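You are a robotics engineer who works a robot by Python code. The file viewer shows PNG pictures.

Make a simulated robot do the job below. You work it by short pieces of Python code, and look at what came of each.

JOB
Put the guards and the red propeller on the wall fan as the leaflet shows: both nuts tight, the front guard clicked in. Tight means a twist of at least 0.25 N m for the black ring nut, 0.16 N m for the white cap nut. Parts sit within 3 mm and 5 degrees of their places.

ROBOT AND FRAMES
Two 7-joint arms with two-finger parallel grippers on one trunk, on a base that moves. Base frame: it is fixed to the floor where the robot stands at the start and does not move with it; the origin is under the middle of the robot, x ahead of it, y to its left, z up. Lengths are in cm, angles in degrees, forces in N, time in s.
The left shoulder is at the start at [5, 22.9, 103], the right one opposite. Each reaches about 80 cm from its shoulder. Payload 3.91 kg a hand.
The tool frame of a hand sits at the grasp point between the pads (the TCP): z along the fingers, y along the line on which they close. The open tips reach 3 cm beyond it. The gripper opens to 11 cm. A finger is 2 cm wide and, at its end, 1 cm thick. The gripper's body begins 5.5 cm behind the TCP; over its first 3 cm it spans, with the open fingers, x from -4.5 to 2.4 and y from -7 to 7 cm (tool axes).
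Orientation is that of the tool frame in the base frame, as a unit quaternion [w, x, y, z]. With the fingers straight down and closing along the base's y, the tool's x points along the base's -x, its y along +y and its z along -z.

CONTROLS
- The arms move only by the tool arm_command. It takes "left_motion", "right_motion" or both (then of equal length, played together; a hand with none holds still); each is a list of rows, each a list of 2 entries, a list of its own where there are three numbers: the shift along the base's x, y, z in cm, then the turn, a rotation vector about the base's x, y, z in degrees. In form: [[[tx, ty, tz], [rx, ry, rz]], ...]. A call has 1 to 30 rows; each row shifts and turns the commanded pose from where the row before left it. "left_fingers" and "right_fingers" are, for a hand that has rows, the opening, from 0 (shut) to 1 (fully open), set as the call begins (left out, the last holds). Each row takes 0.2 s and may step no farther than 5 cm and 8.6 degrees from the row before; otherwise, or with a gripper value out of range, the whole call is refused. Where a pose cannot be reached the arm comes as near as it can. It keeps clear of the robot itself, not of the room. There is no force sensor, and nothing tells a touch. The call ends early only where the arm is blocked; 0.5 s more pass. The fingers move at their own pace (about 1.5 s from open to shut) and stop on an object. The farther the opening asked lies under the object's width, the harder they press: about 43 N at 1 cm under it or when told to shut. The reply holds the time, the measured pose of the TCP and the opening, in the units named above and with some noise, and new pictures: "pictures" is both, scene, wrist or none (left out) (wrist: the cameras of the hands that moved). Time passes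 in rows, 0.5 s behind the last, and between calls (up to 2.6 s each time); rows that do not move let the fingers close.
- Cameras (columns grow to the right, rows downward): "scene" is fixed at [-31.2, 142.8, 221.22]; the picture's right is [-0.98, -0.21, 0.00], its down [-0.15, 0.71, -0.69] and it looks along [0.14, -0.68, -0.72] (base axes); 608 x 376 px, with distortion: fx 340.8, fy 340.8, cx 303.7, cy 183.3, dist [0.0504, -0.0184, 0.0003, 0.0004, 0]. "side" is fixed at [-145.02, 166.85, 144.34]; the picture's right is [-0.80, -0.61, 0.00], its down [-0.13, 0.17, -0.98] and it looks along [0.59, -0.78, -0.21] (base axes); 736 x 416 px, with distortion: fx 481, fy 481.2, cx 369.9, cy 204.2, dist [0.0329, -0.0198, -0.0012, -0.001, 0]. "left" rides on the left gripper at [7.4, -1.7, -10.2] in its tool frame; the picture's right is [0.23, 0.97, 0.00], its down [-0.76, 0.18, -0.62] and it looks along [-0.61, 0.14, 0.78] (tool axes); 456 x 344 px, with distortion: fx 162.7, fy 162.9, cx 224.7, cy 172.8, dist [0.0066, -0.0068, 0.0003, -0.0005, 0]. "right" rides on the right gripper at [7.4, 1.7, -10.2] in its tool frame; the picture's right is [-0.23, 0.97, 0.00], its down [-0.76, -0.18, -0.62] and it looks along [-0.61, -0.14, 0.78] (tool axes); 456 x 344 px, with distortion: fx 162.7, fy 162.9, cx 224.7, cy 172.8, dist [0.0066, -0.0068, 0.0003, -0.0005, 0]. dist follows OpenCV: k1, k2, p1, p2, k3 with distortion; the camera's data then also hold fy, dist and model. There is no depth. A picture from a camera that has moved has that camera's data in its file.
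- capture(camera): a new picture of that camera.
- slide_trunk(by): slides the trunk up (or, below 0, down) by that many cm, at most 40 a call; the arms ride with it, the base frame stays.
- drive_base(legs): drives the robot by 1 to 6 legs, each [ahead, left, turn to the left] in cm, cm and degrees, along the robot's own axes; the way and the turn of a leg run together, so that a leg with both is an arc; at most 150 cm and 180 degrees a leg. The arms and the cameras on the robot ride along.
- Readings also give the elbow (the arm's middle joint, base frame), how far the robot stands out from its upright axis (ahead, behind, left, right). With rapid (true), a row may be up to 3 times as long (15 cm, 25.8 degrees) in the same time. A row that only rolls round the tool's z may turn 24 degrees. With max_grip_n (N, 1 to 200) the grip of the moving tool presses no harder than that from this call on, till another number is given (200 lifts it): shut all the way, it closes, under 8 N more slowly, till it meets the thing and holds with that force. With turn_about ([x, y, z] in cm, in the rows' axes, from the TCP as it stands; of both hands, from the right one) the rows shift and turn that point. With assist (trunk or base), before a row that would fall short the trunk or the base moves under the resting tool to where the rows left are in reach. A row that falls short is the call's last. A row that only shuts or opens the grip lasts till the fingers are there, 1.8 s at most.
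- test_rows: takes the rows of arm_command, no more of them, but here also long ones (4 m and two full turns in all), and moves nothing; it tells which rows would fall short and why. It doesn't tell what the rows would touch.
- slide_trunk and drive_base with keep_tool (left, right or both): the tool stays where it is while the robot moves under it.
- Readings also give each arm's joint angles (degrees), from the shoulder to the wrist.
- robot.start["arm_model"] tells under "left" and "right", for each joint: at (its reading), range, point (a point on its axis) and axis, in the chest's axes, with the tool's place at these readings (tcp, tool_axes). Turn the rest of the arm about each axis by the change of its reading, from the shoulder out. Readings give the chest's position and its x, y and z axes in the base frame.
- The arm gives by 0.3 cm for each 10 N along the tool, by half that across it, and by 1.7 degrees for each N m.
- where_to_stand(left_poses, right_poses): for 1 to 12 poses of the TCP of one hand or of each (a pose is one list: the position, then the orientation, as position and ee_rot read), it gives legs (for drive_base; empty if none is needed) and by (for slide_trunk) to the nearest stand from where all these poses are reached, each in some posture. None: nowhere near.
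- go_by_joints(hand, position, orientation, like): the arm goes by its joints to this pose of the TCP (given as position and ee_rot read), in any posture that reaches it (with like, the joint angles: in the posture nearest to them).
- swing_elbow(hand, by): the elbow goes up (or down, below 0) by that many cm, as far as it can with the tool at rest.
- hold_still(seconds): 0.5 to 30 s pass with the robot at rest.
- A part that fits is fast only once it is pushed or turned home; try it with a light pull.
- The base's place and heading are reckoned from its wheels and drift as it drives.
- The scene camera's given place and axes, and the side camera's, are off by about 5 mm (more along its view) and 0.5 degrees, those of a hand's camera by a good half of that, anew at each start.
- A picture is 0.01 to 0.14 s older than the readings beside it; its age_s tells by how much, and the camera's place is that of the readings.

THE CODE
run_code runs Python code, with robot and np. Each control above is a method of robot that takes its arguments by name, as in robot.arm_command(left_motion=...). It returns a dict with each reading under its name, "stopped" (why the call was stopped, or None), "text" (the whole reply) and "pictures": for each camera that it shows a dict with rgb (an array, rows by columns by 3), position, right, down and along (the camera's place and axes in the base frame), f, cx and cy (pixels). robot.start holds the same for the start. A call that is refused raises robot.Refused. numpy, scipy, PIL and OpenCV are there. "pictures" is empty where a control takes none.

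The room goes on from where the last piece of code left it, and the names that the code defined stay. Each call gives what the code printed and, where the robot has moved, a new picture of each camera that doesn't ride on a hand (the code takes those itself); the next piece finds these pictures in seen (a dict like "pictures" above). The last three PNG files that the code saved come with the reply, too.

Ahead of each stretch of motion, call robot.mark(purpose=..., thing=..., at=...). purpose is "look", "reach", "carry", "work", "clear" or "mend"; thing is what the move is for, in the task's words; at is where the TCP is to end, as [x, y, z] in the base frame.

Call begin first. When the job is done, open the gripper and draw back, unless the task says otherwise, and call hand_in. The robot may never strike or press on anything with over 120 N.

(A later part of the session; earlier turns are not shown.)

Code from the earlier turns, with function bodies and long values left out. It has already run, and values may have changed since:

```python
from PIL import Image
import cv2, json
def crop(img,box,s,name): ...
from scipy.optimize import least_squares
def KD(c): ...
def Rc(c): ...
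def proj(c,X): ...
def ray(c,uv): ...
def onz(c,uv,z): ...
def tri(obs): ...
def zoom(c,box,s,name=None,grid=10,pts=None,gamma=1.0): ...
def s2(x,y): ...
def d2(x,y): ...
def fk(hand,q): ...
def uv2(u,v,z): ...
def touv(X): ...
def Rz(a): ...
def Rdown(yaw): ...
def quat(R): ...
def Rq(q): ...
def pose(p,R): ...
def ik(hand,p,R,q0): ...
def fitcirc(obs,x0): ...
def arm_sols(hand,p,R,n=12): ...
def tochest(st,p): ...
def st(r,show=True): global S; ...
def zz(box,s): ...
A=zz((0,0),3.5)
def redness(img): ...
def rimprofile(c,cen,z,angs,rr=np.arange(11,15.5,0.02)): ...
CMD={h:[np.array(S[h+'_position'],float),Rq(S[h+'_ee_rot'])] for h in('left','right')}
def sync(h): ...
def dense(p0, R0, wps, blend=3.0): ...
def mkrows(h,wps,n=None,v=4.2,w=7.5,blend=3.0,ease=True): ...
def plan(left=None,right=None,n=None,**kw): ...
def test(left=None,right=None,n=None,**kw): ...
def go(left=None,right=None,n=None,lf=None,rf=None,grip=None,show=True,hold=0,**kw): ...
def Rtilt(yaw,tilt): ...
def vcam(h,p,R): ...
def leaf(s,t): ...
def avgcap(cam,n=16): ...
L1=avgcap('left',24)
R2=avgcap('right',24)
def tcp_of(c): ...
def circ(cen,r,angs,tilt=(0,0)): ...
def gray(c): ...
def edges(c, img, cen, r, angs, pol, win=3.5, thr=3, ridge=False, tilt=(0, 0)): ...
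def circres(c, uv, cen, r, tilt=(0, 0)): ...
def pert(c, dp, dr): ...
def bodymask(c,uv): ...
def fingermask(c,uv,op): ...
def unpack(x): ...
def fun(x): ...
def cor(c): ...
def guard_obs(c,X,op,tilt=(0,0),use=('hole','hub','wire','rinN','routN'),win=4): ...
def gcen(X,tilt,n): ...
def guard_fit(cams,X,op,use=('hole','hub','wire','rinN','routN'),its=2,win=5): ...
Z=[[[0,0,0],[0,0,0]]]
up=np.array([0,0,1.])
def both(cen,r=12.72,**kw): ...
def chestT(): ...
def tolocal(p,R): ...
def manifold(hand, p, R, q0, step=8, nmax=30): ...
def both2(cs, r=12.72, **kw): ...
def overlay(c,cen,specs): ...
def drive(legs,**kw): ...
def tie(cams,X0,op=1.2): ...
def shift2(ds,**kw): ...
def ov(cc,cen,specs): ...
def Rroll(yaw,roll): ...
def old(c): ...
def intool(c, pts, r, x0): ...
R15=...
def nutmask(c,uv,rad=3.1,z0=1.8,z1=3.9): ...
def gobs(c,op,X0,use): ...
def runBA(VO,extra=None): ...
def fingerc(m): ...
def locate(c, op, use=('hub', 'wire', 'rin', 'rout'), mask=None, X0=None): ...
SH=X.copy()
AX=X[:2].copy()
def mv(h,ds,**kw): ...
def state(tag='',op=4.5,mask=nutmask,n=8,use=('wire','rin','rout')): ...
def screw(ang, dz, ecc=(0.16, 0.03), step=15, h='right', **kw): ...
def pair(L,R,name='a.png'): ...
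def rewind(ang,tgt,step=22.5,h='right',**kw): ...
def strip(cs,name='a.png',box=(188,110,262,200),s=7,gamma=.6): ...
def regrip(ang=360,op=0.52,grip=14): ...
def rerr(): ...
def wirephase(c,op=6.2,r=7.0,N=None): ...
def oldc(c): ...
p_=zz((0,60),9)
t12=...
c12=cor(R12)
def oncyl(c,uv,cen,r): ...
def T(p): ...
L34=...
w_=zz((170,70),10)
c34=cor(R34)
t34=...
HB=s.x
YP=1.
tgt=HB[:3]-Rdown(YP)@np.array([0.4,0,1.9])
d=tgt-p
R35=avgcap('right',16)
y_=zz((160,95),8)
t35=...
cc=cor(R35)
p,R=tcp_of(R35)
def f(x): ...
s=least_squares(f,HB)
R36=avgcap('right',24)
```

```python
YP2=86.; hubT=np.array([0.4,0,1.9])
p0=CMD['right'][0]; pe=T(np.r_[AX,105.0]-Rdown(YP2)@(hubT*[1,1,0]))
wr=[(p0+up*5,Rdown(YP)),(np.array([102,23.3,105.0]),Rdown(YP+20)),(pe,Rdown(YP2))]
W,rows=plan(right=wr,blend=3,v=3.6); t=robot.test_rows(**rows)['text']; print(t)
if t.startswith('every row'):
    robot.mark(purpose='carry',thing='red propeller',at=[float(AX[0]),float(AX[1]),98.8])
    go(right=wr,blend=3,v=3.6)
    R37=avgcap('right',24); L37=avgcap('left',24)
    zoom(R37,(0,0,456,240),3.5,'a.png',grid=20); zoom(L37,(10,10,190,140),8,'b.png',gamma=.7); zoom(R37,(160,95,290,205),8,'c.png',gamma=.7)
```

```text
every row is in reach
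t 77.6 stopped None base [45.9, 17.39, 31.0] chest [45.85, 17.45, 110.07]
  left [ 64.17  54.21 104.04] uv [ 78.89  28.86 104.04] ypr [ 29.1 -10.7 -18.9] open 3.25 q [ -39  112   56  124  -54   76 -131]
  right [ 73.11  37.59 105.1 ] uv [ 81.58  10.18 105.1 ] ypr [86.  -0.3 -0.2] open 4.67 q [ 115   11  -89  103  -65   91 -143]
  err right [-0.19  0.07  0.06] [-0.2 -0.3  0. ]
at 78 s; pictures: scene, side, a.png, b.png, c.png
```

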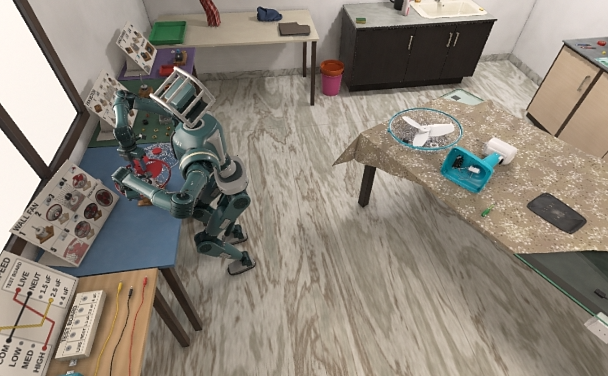

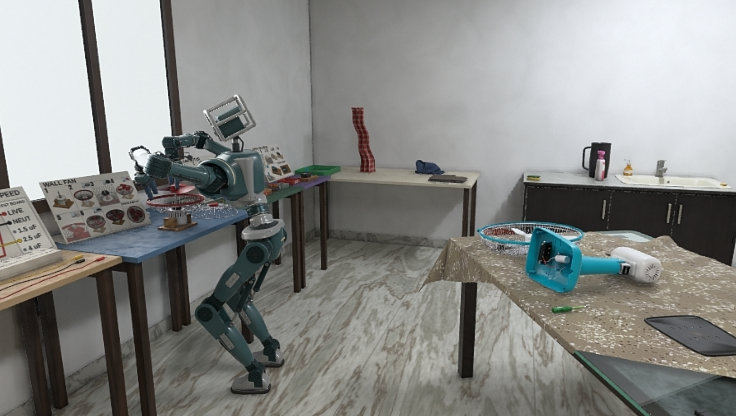

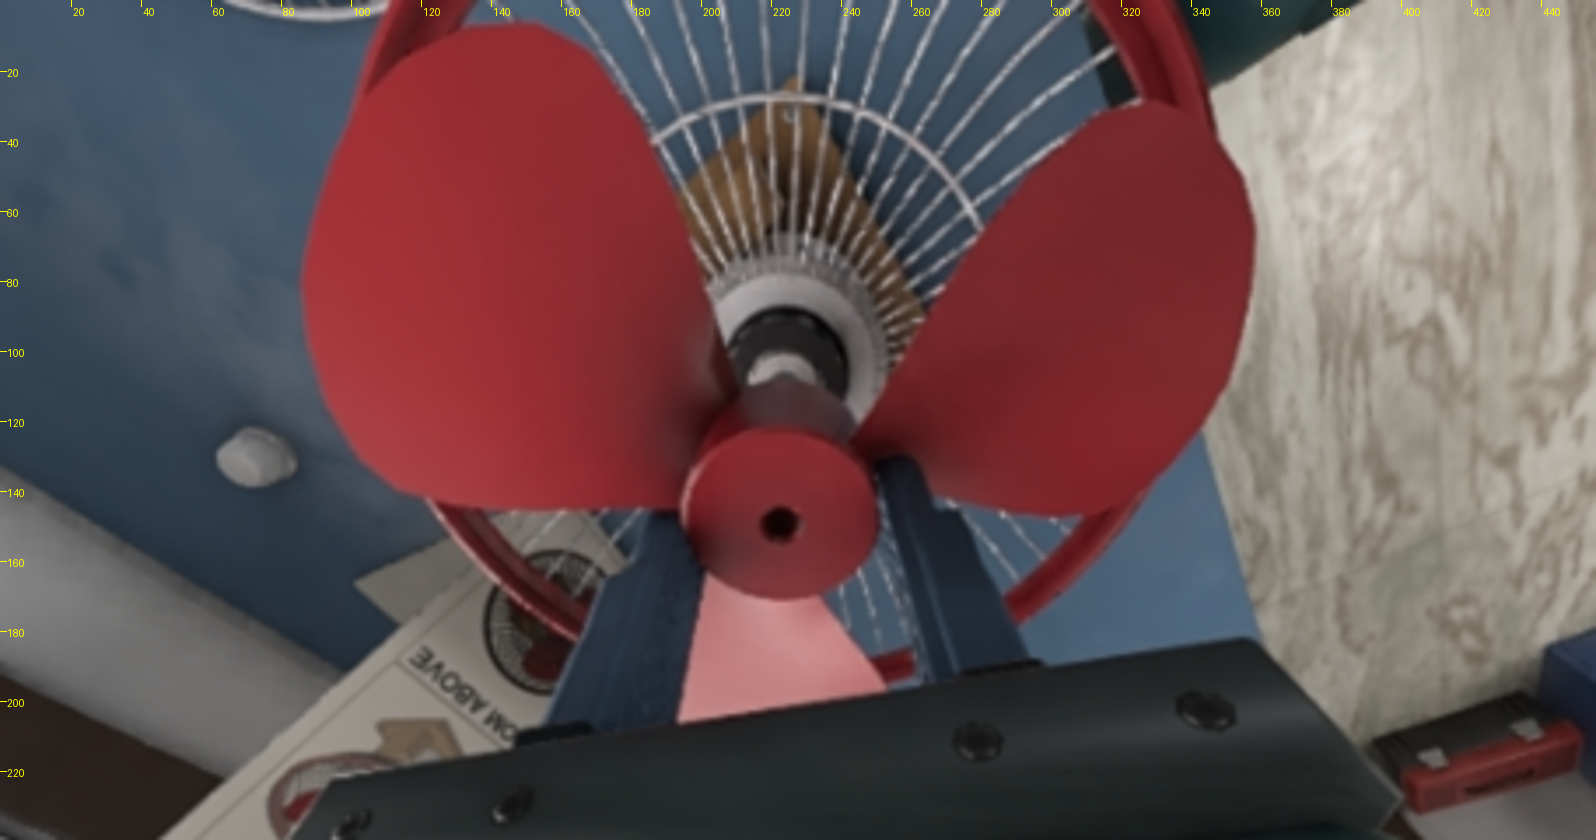

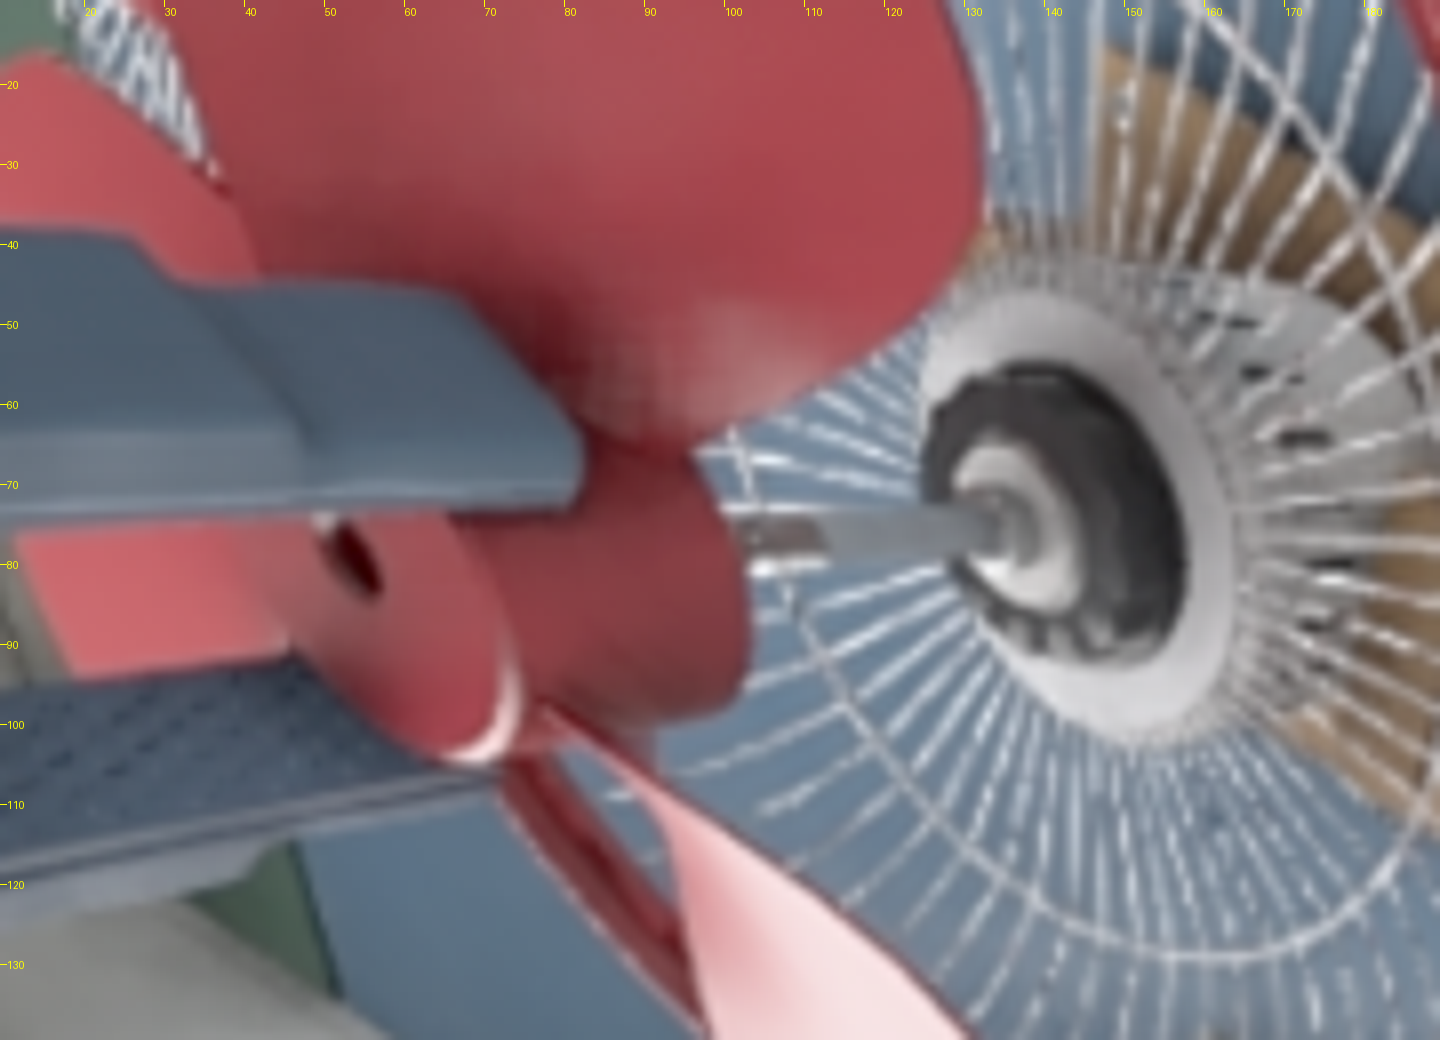

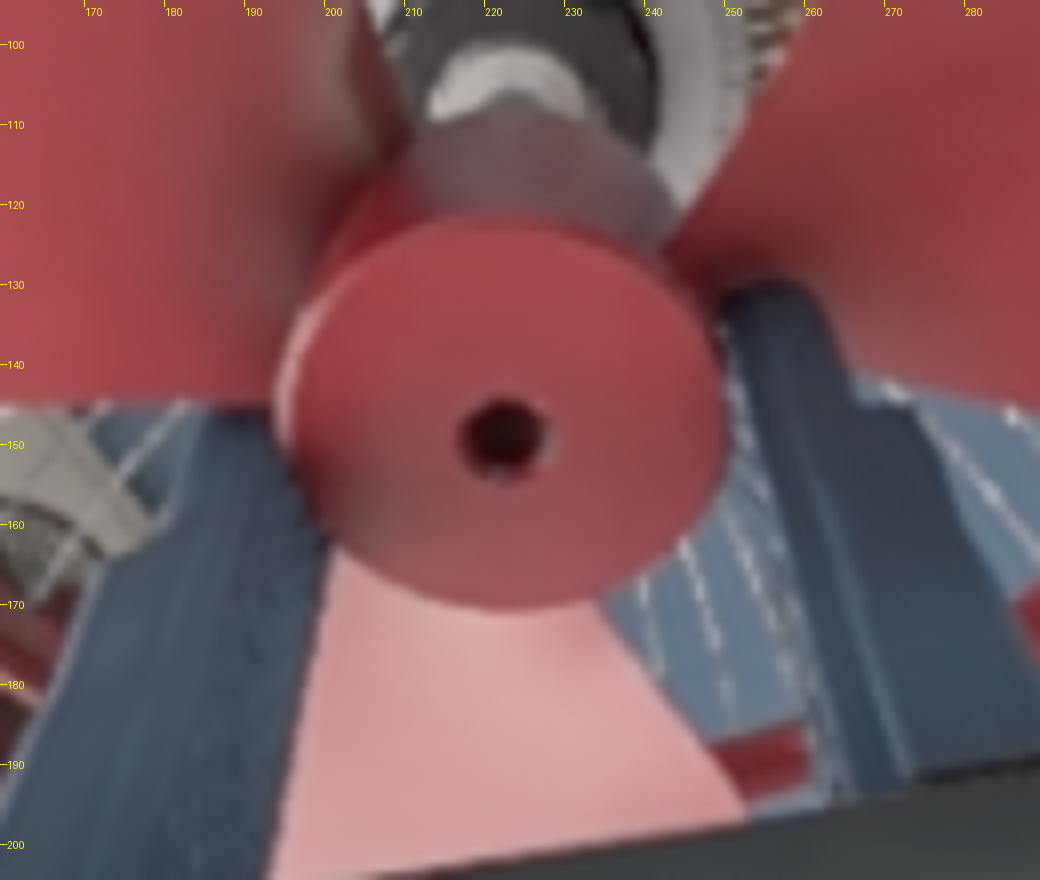

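```python
PM=cv2.dilate((redness(R36['rgb'])>0.22).astype(np.uint8),np.ones((13,13),np.uint8))
def propmask(c,uv): return PM[np.round(uv[:,1]).astype(int),np.round(uv[:,0]).astype(int)]==0
cr=locate(R37,4.7,use=('hub','wire','rin','rout'),mask=propmask); print(cr['shift'].round(2),cr['res'])
cl0=locate(L34,3.3); print(cl0['shift'].round(2),cl0['res'])
def imshift(a,b,box):
    x0,y0,x1,y1=box; A_=gray(a)[y0:y1,x0:x1].astype(np.float32); B_=gray(b)[y0:y1,x0:x1].astype(np.float32)
    w=np.eye(2,3,dtype=np.float32); cc,w=cv2.findTransformECC(A_,B_,w,cv2.MOTION_TRANSLATION,(3,100,1e-6),None,1); return w[:,2],cc
sh,cc_=imshift(L34,L37,(135,45,200,115)); print(sh,cc_)
l_=zz((10,10),8)
tl=[np.array(l_(*q))-sh for q in[(445,515),(485,580),(512,660),(520,720),(505,758),(465,765),(410,745),(340,695)]]
bl=[np.array(l_(*q))-sh for q in[(695,455),(725,510),(745,570),(752,630),(745,690),(715,712)]]
tr=[y_(*q) for q in[(274,410),(300,315),(355,255),(430,220),(510,212),(600,230),(670,275),(729,400),(705,500),(640,572),(510,611),(400,590),(315,515)]]
br=[y_(*q) for q in[(430,120),(470,106),(570,108),(620,135),(665,190)]]
def f(x):
    top=x[:3]; t=x[5:7]; bot=top+x[4]*np.array([t[0],t[1],-1])
    return np.r_[circres(cl0,np.array(tl),top,x[3],t),circres(cr,np.array(tr),top,x[3],t),circres(cl0,np.array(bl),bot,2.4,t),circres(cr,np.array(br),bot,2.4,t),
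      (proj(cr,top)[0]-y_(508,439))*2,(proj(cl0,top)[0]-(np.array(l_(349,556))-sh))*2,t/0.02]
s=least_squares(f,[*AX,103.1,2.38,3.6,0,0]); x=s.x; print(x[:5].round(2),np.degrees(x[5:]).round(2),np.std(s.fun))
top=x[:3]; bot=top+x[4]*np.array([x[5],x[6],-1]); print('bottom',bot.round(2),'AX',AX.round(2))
p,R=tcp_of(R37); p=p+cr['shift']; print('tcp',p.round(2),'minus cmd',(p-CMD['right'][0]).round(2),'hub in tool',(R.T@(top-p)).round(2))
print('left ray of shaft top',proj(cl0,SH).round(1))
sp=[(0.36,SH[2]),(2.38,top[2]),(2.4,bot[2]),(0.5,top[2]),(1.28,92.78)]
Image.fromarray(np.hstack([np.array(zoom(L37,(35,50,150,115),9,gamma=.7,pts=[q+sh for q in ov(cl0,AX,sp)])),np.array(zoom(R37,(188,85,262,183),6,gamma=.7,pts=ov(cr,AX,sp)))[:585]])).save('a.png')
```

```text
[-0.01  0.12  0.04] 0.2746650124960313
[-0.03  0.05  0.06] 0.28015479870511684
[-0.10990565  0.12241847] 0.9346798328133916
[ 73.14  37.17 103.11   2.4    3.27] [-0.3  -0.53] 0.6077403246534919
bottom [73.12 37.13 99.85] AX [73.15 37.34]
tcp [ 73.15  37.58 105.11] minus cmd [-0.15  0.06  0.07] hub in tool [ 0.41 -0.01  2.  ]
left ray of shaft top [[100.8  77.3]]
at 78 s; pictures: a.png
```

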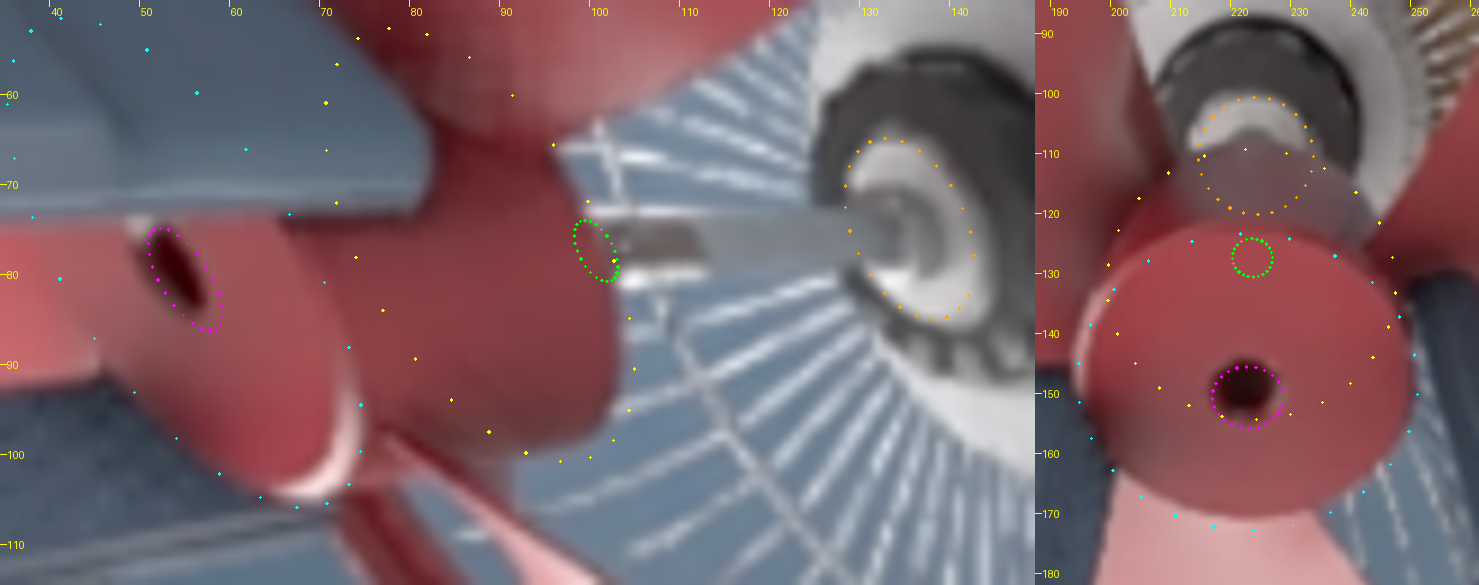

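```python
def axis_in(c,cc,angs):
    # the axis from the white boss's edge and the nut's flange, heights known
    g=gray(c); u1=edges(cc,g,[*AX,92.78],1.28,angs,-1,2.5); u2=edges(cc,g,[*AX,91.3],2.67,angs,1,2.5)
    s=least_squares(lambda x:np.r_[circres(cc,u1,[x[0],x[1],92.78],x[2]),circres(cc,u2,[x[0],x[1],91.3],x[3]),(x[2:]-[1.28,2.67])/.05],[*AX,1.28,2.67],loss='soft_l1',f_scale=.3)
    return s.x,len(u1),len(u2),np.median(abs(s.fun))
ar=axis_in(R37,cr,range(190,320,6)); print(ar); print(axis_in(L34,cl0,range(60,220,6)))
cr0=cr; cr=dict(cr0); cr['position']=cr0['position']+np.array([AX[0]-ar[0][0],0,0])
s=least_squares(f,[*AX,103.1,2.38,3.6,0,0]); x=s.x; print(x[:5].round(2),np.degrees(x[5:]).round(2),np.std(s.fun))
top=x[:3]; bot=top+x[4]*np.array([x[5],x[6],-1]); d=np.r_[AX-(bot[:2]+top[:2])/2,0]; print('d',d.round(2))
mv('right',[d+[0,0,-1.0]],v=0.5,show=False)
R38=avgcap('right',24); L38=avgcap('left',24)
cr=locate(R38,4.7,use=('hub','wire','rin','rout'),mask=propmask); p,R=tcp_of(R38); print((p+cr['shift']).round(2),axis_in(R38,cr,range(190,320,6)))
sh,_=imshift(L34,L38,(135,45,200,115)); print(sh)
sp=[(0.36,SH[2]),(2.38,top[2]-1),(2.4,bot[2]-1),(0.5,top[2]-1),(1.28,92.78)]
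Image.fromarray(np.hstack([np.array(zoom(L38,(45,55,150,115),10,gamma=.7,pts=[q+sh for q in ov(cl0,AX,sp)])),np.array(zoom(R38,(188,85,262,185),6,gamma=.7,pts=ov(cr,AX,sp)))])).save('a.png')
```

```text
(array([73.24357918, 37.33779487,  1.34188752,  2.6311855 ]), 22, 22, np.float64(0.13080763786547656))
(array([73.08243417, 37.4738972 ,  1.28720489,  2.63055275]), 27, 27, np.float64(0.10466292986667194))
[ 73.06  37.17 103.12   2.41   3.25] [-0.53 -0.52] 0.7152841348796484
d [0.1  0.18 0.  ]
[ 73.22  37.84 103.88] (array([73.23776525, 37.37050181,  1.38108769,  2.65840793]), 22, 22, np.float64(0.18171221454373665))
[ 0.0694379  -0.00730054]
at 79 s; pictures: scene, side, a.png
```

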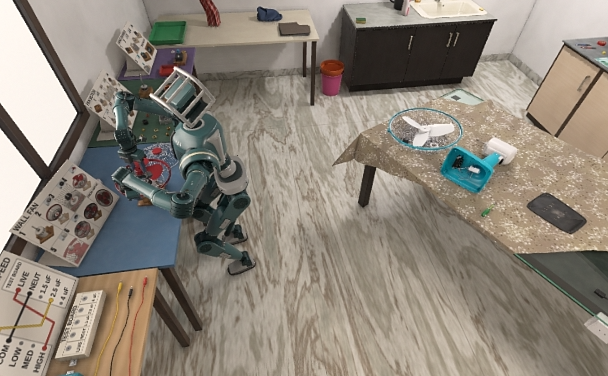

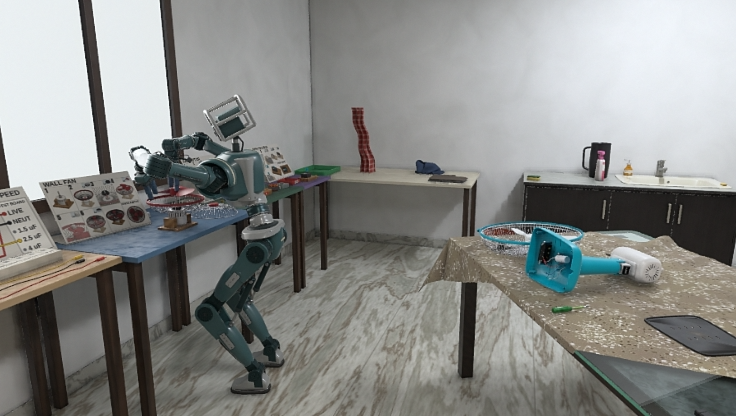

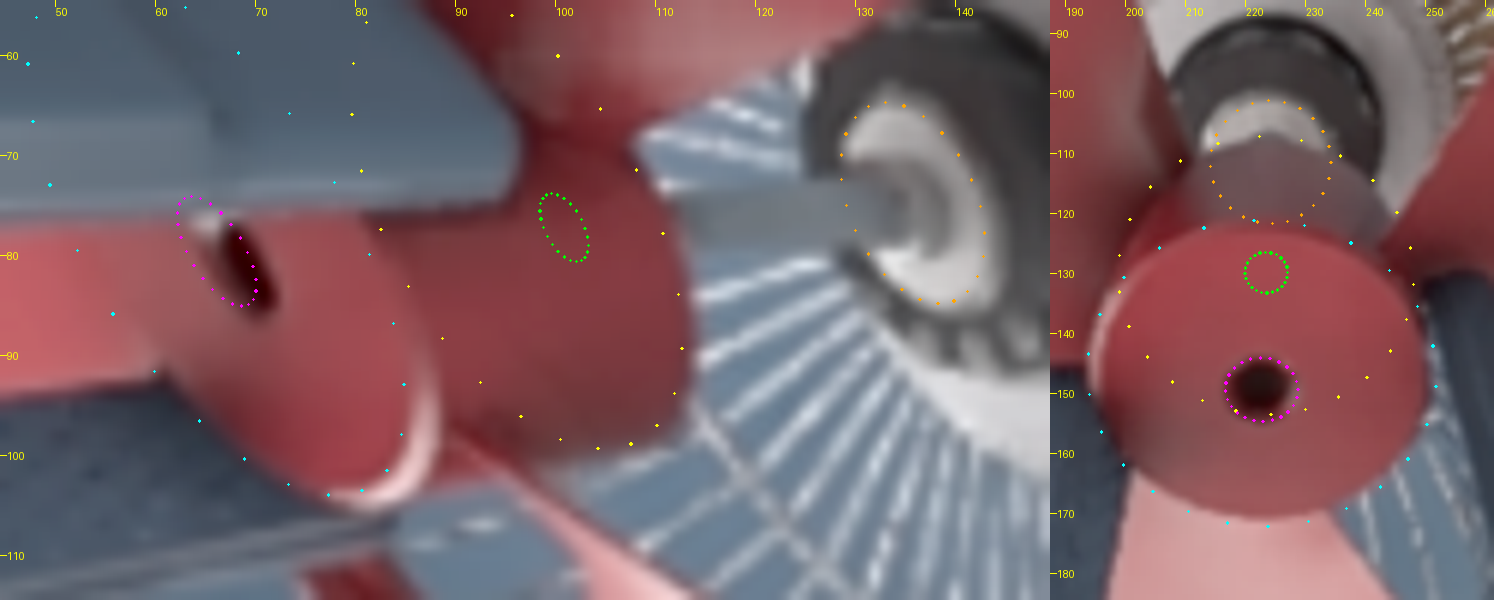

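```python
k_=zz((45,55),10); rd=redness(L38['rgb'])*100
cr['position']=cr['position']+np.array([AX[0]-73.24,AX[1]-37.355,0]); cl=dict(cl0); cl['position']=cl0['position']+np.array([.67,.74,0])*(-0.05)
tl=[np.array(k_(*q))-sh for q in[(362,215),(400,285),(428,360),(440,440),(425,490),(380,512),(320,502),(245,450),(180,385)]]
bl=[np.array(k_(*q))-sh for q in[(640,150),(672,215),(692,290),(697,350),(690,405),(660,443)]]
def f(x):
    top=x[:3]; t=x[5:7]; bot=top+x[4]*np.array([t[0],t[1],-1])
    return np.r_[circres(cl,np.array(tl),top,x[3],t),circres(cr,np.array(tr),top,x[3],t),circres(cl,np.array(bl),bot,2.4,t),circres(cr,np.array(br),bot,2.4,t),
      (proj(cr,top)[0]-y_(508,439))*2,(proj(cl,top)[0]-(np.array(k_(236,266))-sh))*2,t/0.02]
s=least_squares(f,[*AX,102,2.38,3.4,0,0]); x=s.x; print(x[:5].round(2),np.degrees(x[5:]).round(2),np.std(s.fun))
top=x[:3]; bot=top+x[4]*np.array([x[5],x[6],-1]); print('bot',bot.round(2),'offset top',(top[:2]-AX).round(2),'bot',(bot[:2]-AX).round(2))
```

```text
[ 73.13  37.4  101.95   2.41   3.23] [-0.32 -0.62] 0.752081879837862
bot [73.11 37.37 98.72] offset top [-0.02  0.06] bot [-0.03  0.02]
at 79 s; pictures: none, as the robot has not moved
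```

```python
def pstate(tag):
    c=avgcap('right',12); cc=locate(c,4.7,use=('hub','wire','rin','rout'),mask=propmask); p,R=tcp_of(c)
    print(tag,'tcp by picture',(p+cc['shift']).round(2),'by reading',p.round(2),S['right_position'],'cmd',CMD['right'][0].round(2),'rot',rerr(),'res',round(cc['res'],2)); return c
mv('right',[[0.02,-0.03,-1.1]],v=0.4,show=False)
R39=pstate('in 1'); L39=avgcap('left',12)
Image.fromarray(np.hstack([np.array(zoom(L39,(55,55,160,115),10,gamma=.7)),np.array(zoom(R39,(188,85,262,185),6,gamma=.7))])).save('a.png')
print(imshift(R38,R39,(205,135,240,165)),imshift(R38,R39,(85,60,130,145)))
```

```text
in 1 tcp by picture [ 73.25  37.79 102.8 ] by reading [ 73.36  37.78 102.78] [73.12, 37.84, 102.76] cmd [ 73.42  37.68 102.94] rot [-0.25 -0.23 -0.05] res 0.29
(array([0.1243958, 0.032174 ], dtype=float32), 0.9899534188236032) (array([2.2131484, 1.1073903], dtype=float32), 0.39269093943553113)
at 80 s; pictures: scene, side, a.png
```

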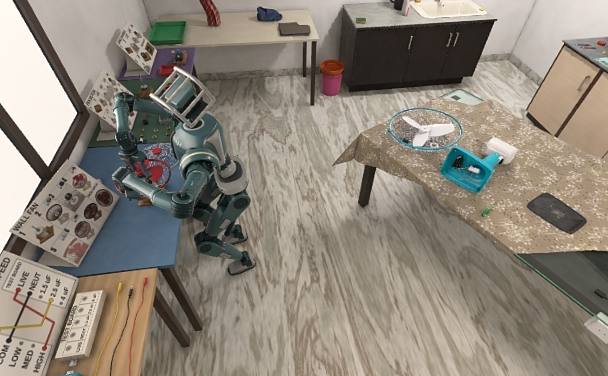

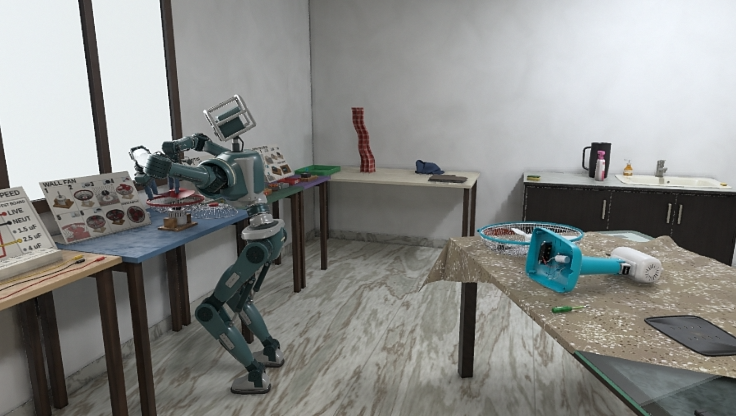

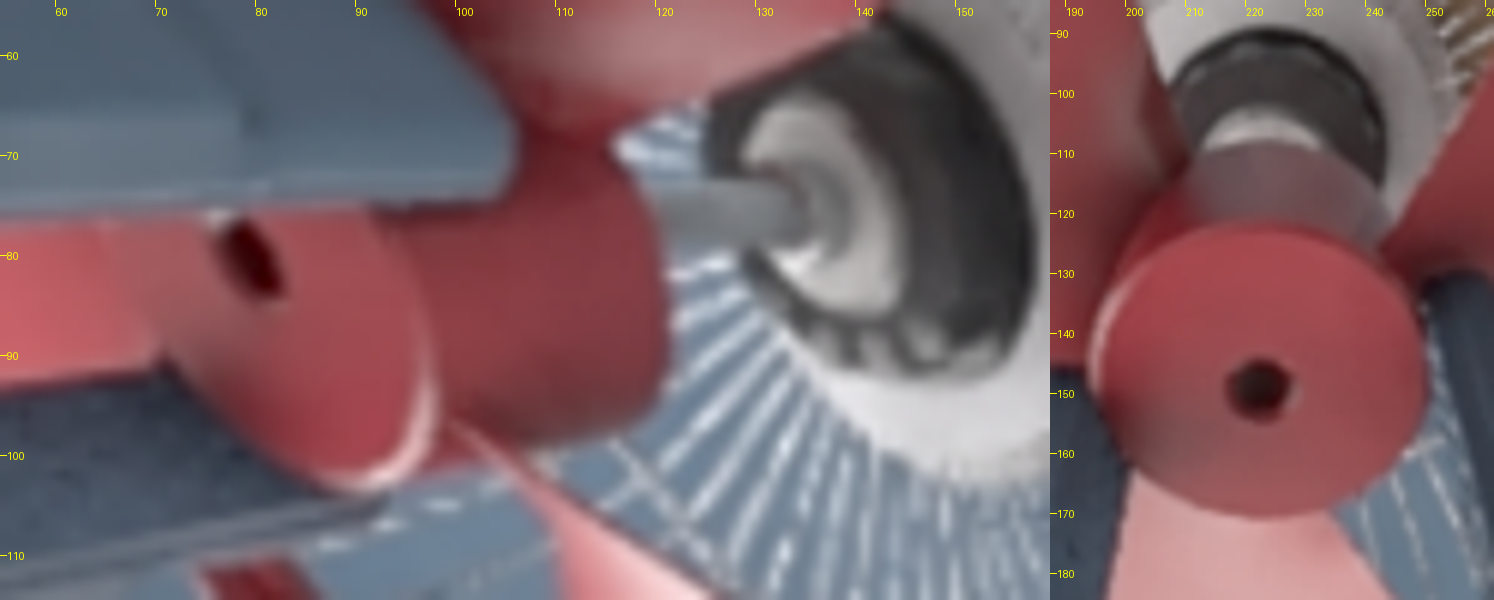

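```python
mv('right',[[0,0,-3.4]],v=0.9,show=False)
R40=pstate('in 2'); L40=avgcap('left',12)
Image.fromarray(np.hstack([np.array(zoom(L40,(70,50,175,110),10,gamma=.7)),np.array(zoom(R40,(188,85,262,185),6,gamma=.7))])).save('a.png')
```

```text
in 2 tcp by picture [73.25 37.76 99.43] by reading [73.29 37.61 99.51] [73.26, 37.77, 99.32] cmd [73.42 37.68 99.54] rot [-0.08 -0.08  0.03] res 0.28
at 81 s; pictures: scene, side, a.png
```

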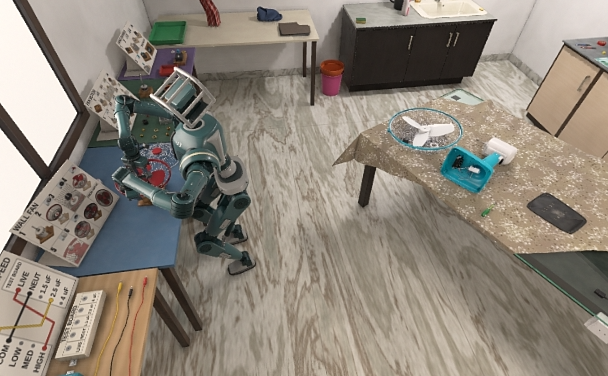

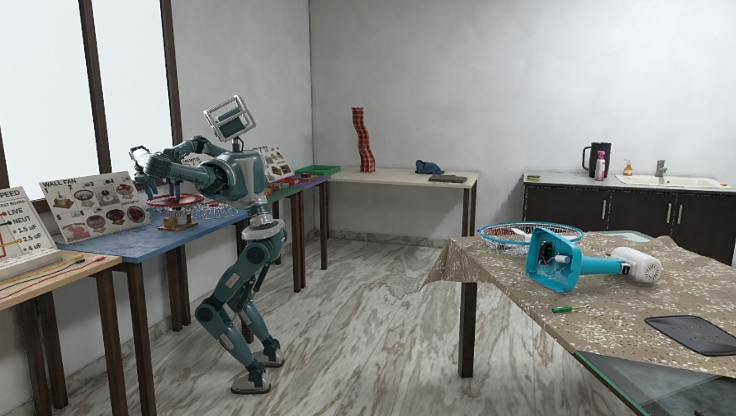

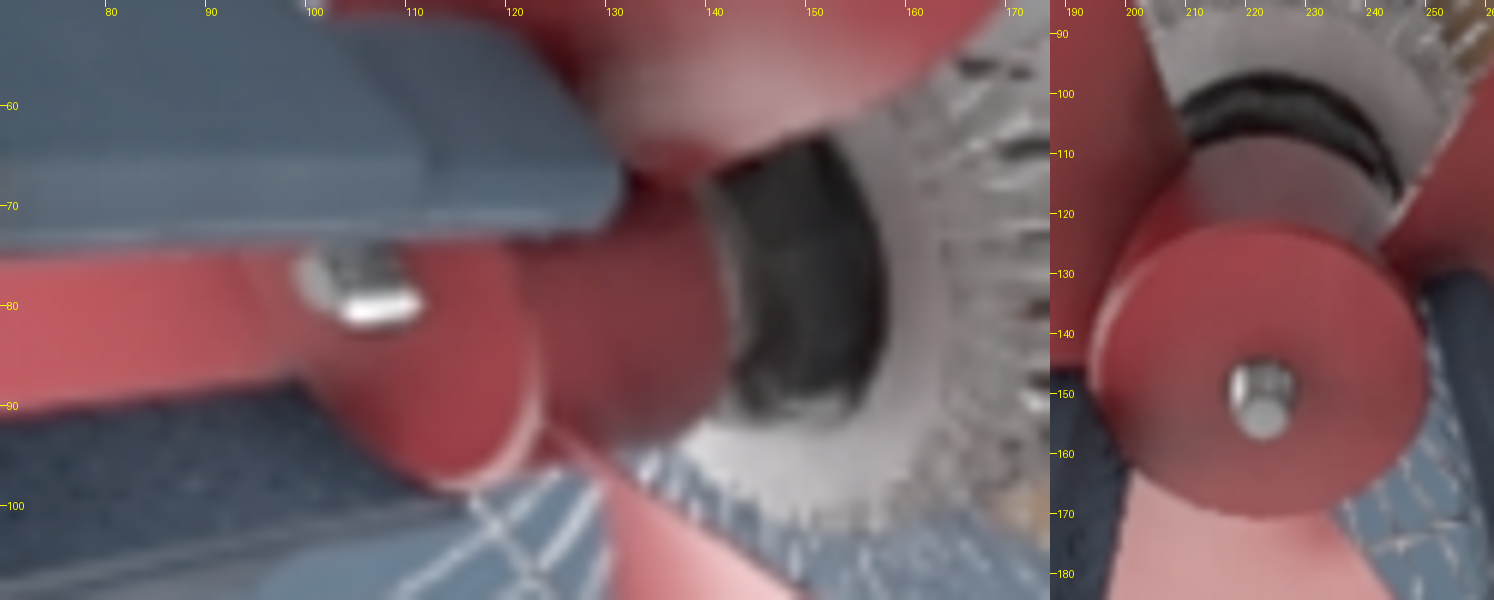

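```python
mv('right',[[0,0,-0.95]],v=0.4,show=False)
R41=pstate('in 3'); L41=avgcap('left',12)
Image.fromarray(np.hstack([np.array(zoom(L41,(70,50,175,110),10,gamma=.7)),np.array(zoom(R41,(188,85,262,185),6,gamma=.7))])).save('a.png')
print(imshift(R40,R41,(192,150,215,175)))
```

```text
in 3 tcp by picture [73.2  37.75 98.8 ] by reading [73.13 37.69 98.78] [73.13, 37.71, 98.85] cmd [73.42 37.68 98.59] rot [-0.25 -0.23  0.03] res 0.24
(array([-0.01329509, -0.0281693 ], dtype=float32), 0.99917685494621)
at 82 s; pictures: scene, side, a.png
```

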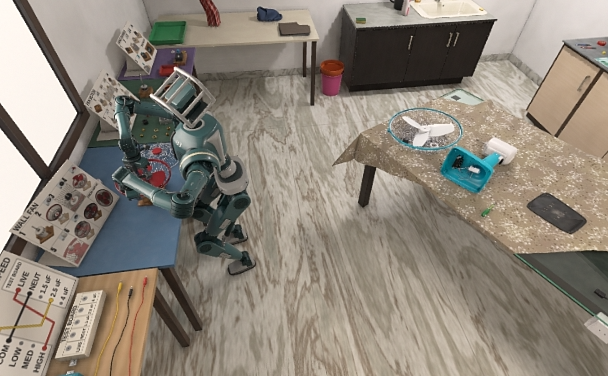

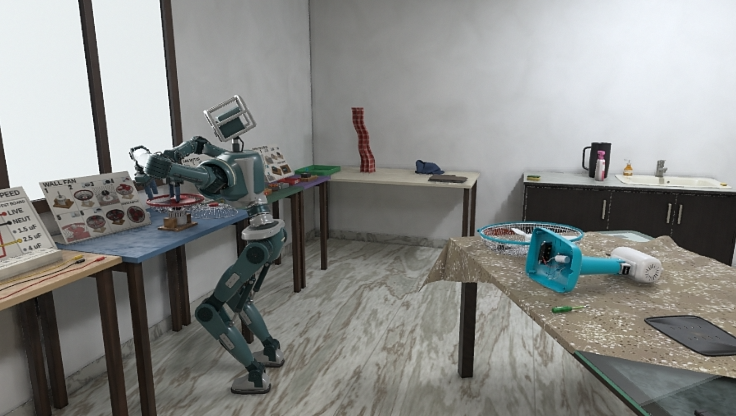

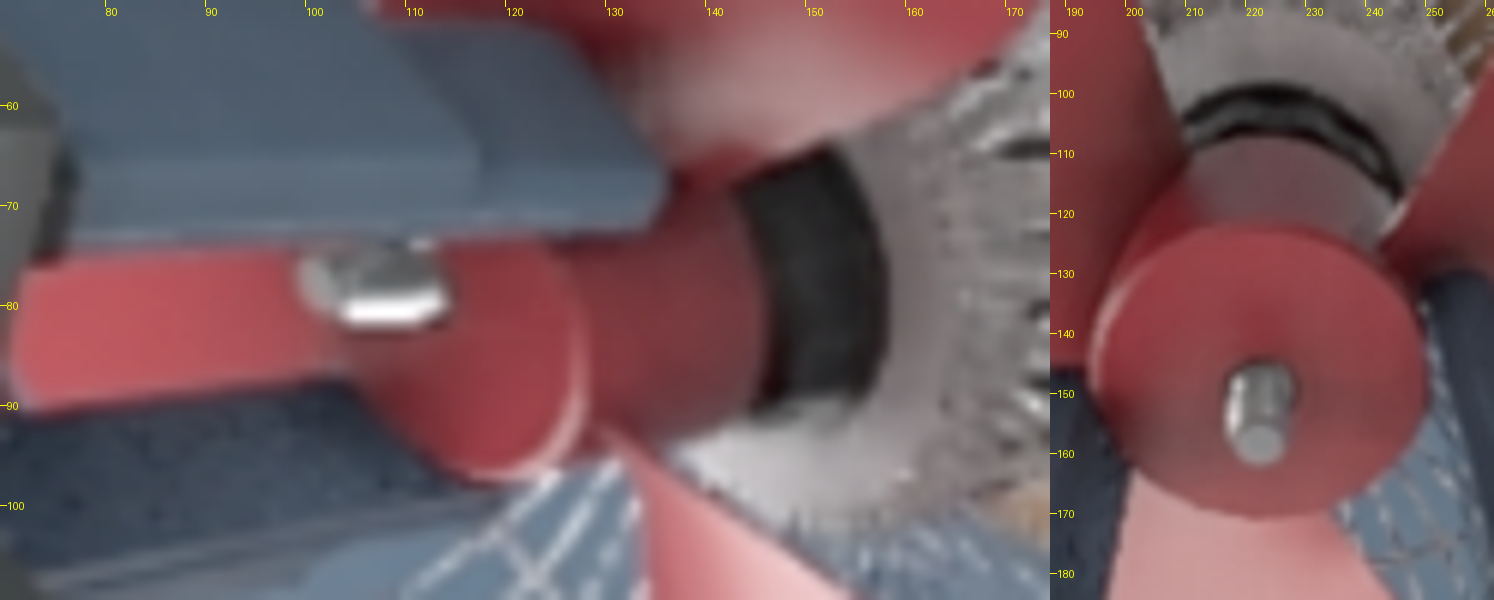

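```python
Image.fromarray(np.hstack([np.array(zoom(R37,(56,116,92,146),20,grid=5)),np.array(zoom(R15,(0,31,36,67),20,grid=5))[:600]])).save('a.png')
z_=zz((350,0),14)
top34=[z_(*q) for q in[(690,10),(570,110),(490,230),(462,350),(490,460),(570,502),(650,490),(740,430),(840,290),(888,130),(850,10)]]
base34=[z_(*q) for q in[(370,5),(260,135),(180,290),(150,420),(185,540),(290,603),(370,588)]]
zoom(R2,(85,85,125,120),20,'b.png',grid=5)
for z in(83.8,84.2,84.6,85):
    P=onz(c34,top34,z); A_=np.c_[2*P[:,:2],np.ones(len(P))]; so=np.linalg.lstsq(A_,(P[:,:2]**2).sum(1),rcond=None)[0]; print('top',z,so[:2].round(2),np.sqrt(so[2]+so[:2]@so[:2]).round(2))
for z in(81.7,81.9):
    P=onz(c34,base34,z); A_=np.c_[2*P[:,:2],np.ones(len(P))]; so=np.linalg.lstsq(A_,(P[:,:2]**2).sum(1),rcond=None)[0]; print('base',z,so[:2].round(2),np.sqrt(so[2]+so[:2]@so[:2]).round(2))
```

```text
top 83.8 [105.9   35.42] 1.17
top 84.2 [105.85  35.11] 1.15
top 84.6 [105.81  34.81] 1.12
top 85 [105.76  34.5 ] 1.09
base 81.7 [105.91  35.49] 1.7
base 81.9 [105.88  35.35] 1.68
at 82 s; pictures: a.png, b.png
```

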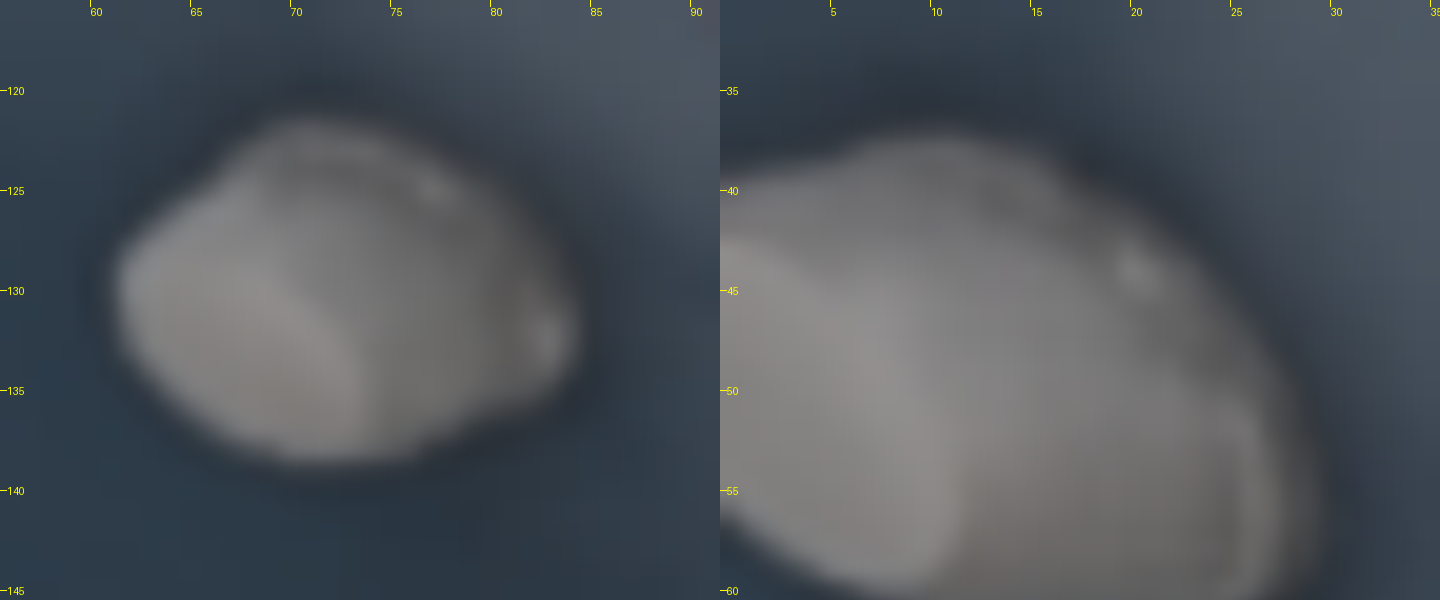

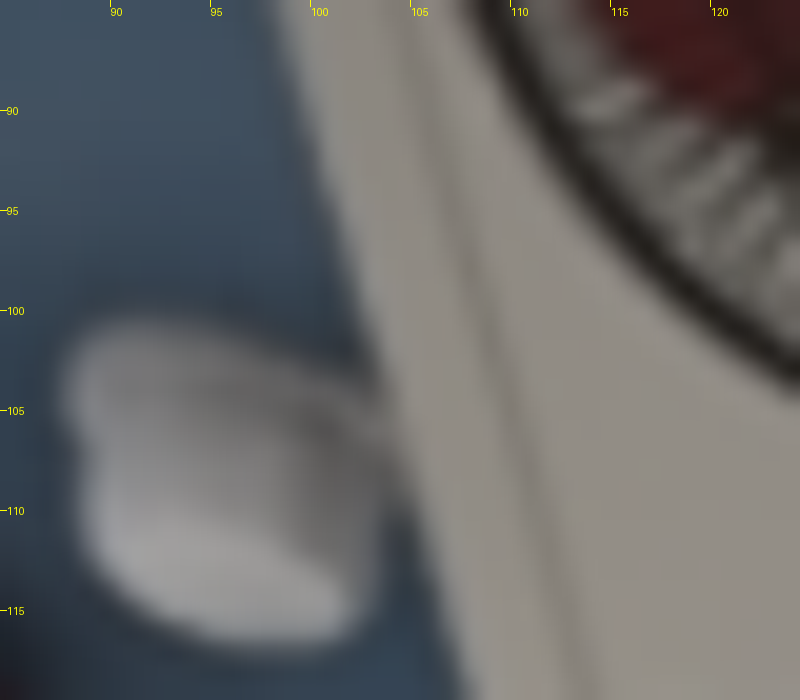

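```python
print('rear corner',onz(cor(R15),[A(127,385)],81.8).round(1),onz(cor(R37),[A(355,583)],81.8).round(1),onz(c12,[A(1085,508)],81.8).round(1),onz(cor(R15),[A(483,385)],81.8).round(1))
# right edge of the front leaf from two pictures
def plane(c,u1,u2):
    d=ray(c,[u1,u2]); n=np.cross(d[0],d[1]); n/=np.linalg.norm(n); return n,n@c['position']
n1,d1=plane(c12,A(1085,508),A(1050,625)); n2,d2_=plane(oldc(L1),A(356,395),A(122,662)); n3,d3=plane(cor(R15),A(483,385),A(0,572))
for z in(82,90,100,108.5): print(z,np.linalg.solve(np.array([n2,n3,[0,0,1]]),[d2_,d3,z]).round(1))
CP=np.array([105.9,35.45]); 
o,e=manifold('right',[*CP,85.3],Rdown(40),[95,25,-105,55,-80,80,-150],step=16,nmax=3)
for q,el in o: print('  ',q.round(0),el.round(0),round(e,2))
YC=40.
wr=[(CMD['right'][0]+up*4.2,CMD['right'][1]),(T([100,33.5,101.5]),Rdown(YC+8)),(T([*CP,91.5]),Rdown(YC))]
test(right=wr+[(T([*CP,85.2]),Rdown(YC))],blend=2)
```

```text
rear corner [[108.6  44.8  81.8]] [[108.3  44.7  81.8]] [[89.1 42.6 81.8]] [[89.1 42.4 81.8]]
82 [89.2 42.4 82. ]
90 [93.1 43.1 90. ]
100 [ 98.   43.9 100. ]
108.5 [102.2  44.6 108.5]
   [  76.   17.  -72.   52. -109.   93. -156.] [ 35. -30.  -6.] 0.0
   [  81.   18.  -83.   52.  -99.   88. -155.] [ 35. -31.  -4.] 0.0
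   [  86.   18.  -94.   52.  -90.   83. -155.] [ 35. -31.  -2.] 0.0
   [  91.   17. -105.   52.  -80.   79. -155.] [ 35. -30.  -0.] 0.0
   [  95.   16. -116.   52.  -70.   74. -156.] [ 35. -30.   2.] 0.0
   [  99.   13. -126.   52.  -60.   70. -158.] [ 35. -28.   4.] 0.0
   [ 103.   10. -137.   52.  -50.   66. -161.] [ 35. -27.   5.] 0.0
13 rows: every row is in reach
at 82 s; pictures: scene, side
```

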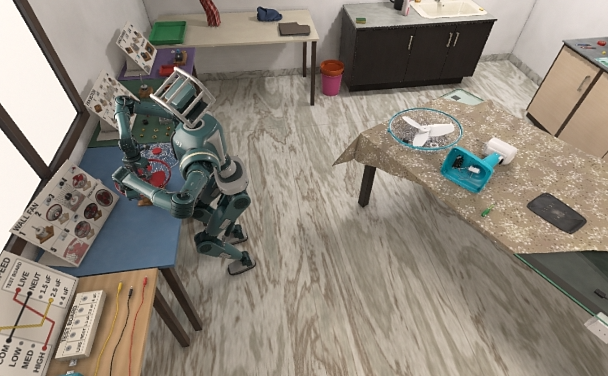

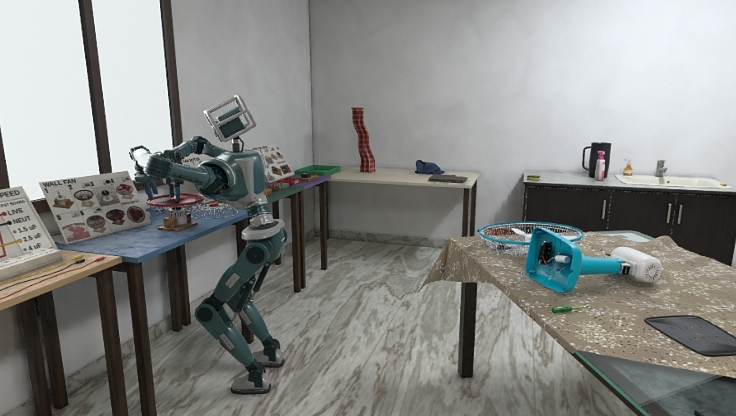

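```python
YC=8.
robot.mark(purpose='clear',thing='red propeller',at=[float(AX[0]),float(AX[1]),103.0])
st(robot.arm_command(right_motion=Z,right_fingers=0.52),False)
wr=[(CMD['right'][0]+up*4.4,CMD['right'][1]),(T([88,33,102.5]),Rdown(40)),(T([102,32.3,98.5]),Rdown(YC)),(T([*CP,90.0]),Rdown(YC))]
W,rows=plan(right=wr,blend=2); t=robot.test_rows(**rows)['text']; print(t)
if t.startswith('every row'):
    robot.mark(purpose='reach',thing='white cap nut',at=[float(CP[0]),float(CP[1]),85.3])
    go(right=wr,blend=2)
    R42=avgcap('right',24); L42=avgcap('left',24)
    zoom(R42,(0,0,456,240),3.5,'a.png',grid=20); zoom(L42,(0,0,260,190),5,'b.png',grid=20); zoom(R42,(200,100,250,150),18,'c.png',grid=5)
```

```text
every row is in reach
t 86.3 stopped None base [45.9, 17.39, 31.0] chest [45.76, 17.35, 109.93]
  left [ 64.07  54.18 104.18] uv [ 78.79  28.86 104.18] ypr [ 29.1 -10.8 -18.8] open 3.25 q [ -39  112   57  123  -54   76 -131]
  right [106.06  35.43  90.06] uv [111.78  -3.18  90.06] ypr [ 8.1 -0.  -0.1] open 5.72 q [  97   17 -108   53  -75   82 -123]
  err right [0.03 0.2  0.02] [-0.1 -0.   0.1]
at 86 s; pictures: scene, side, a.png, b.png, c.png
```

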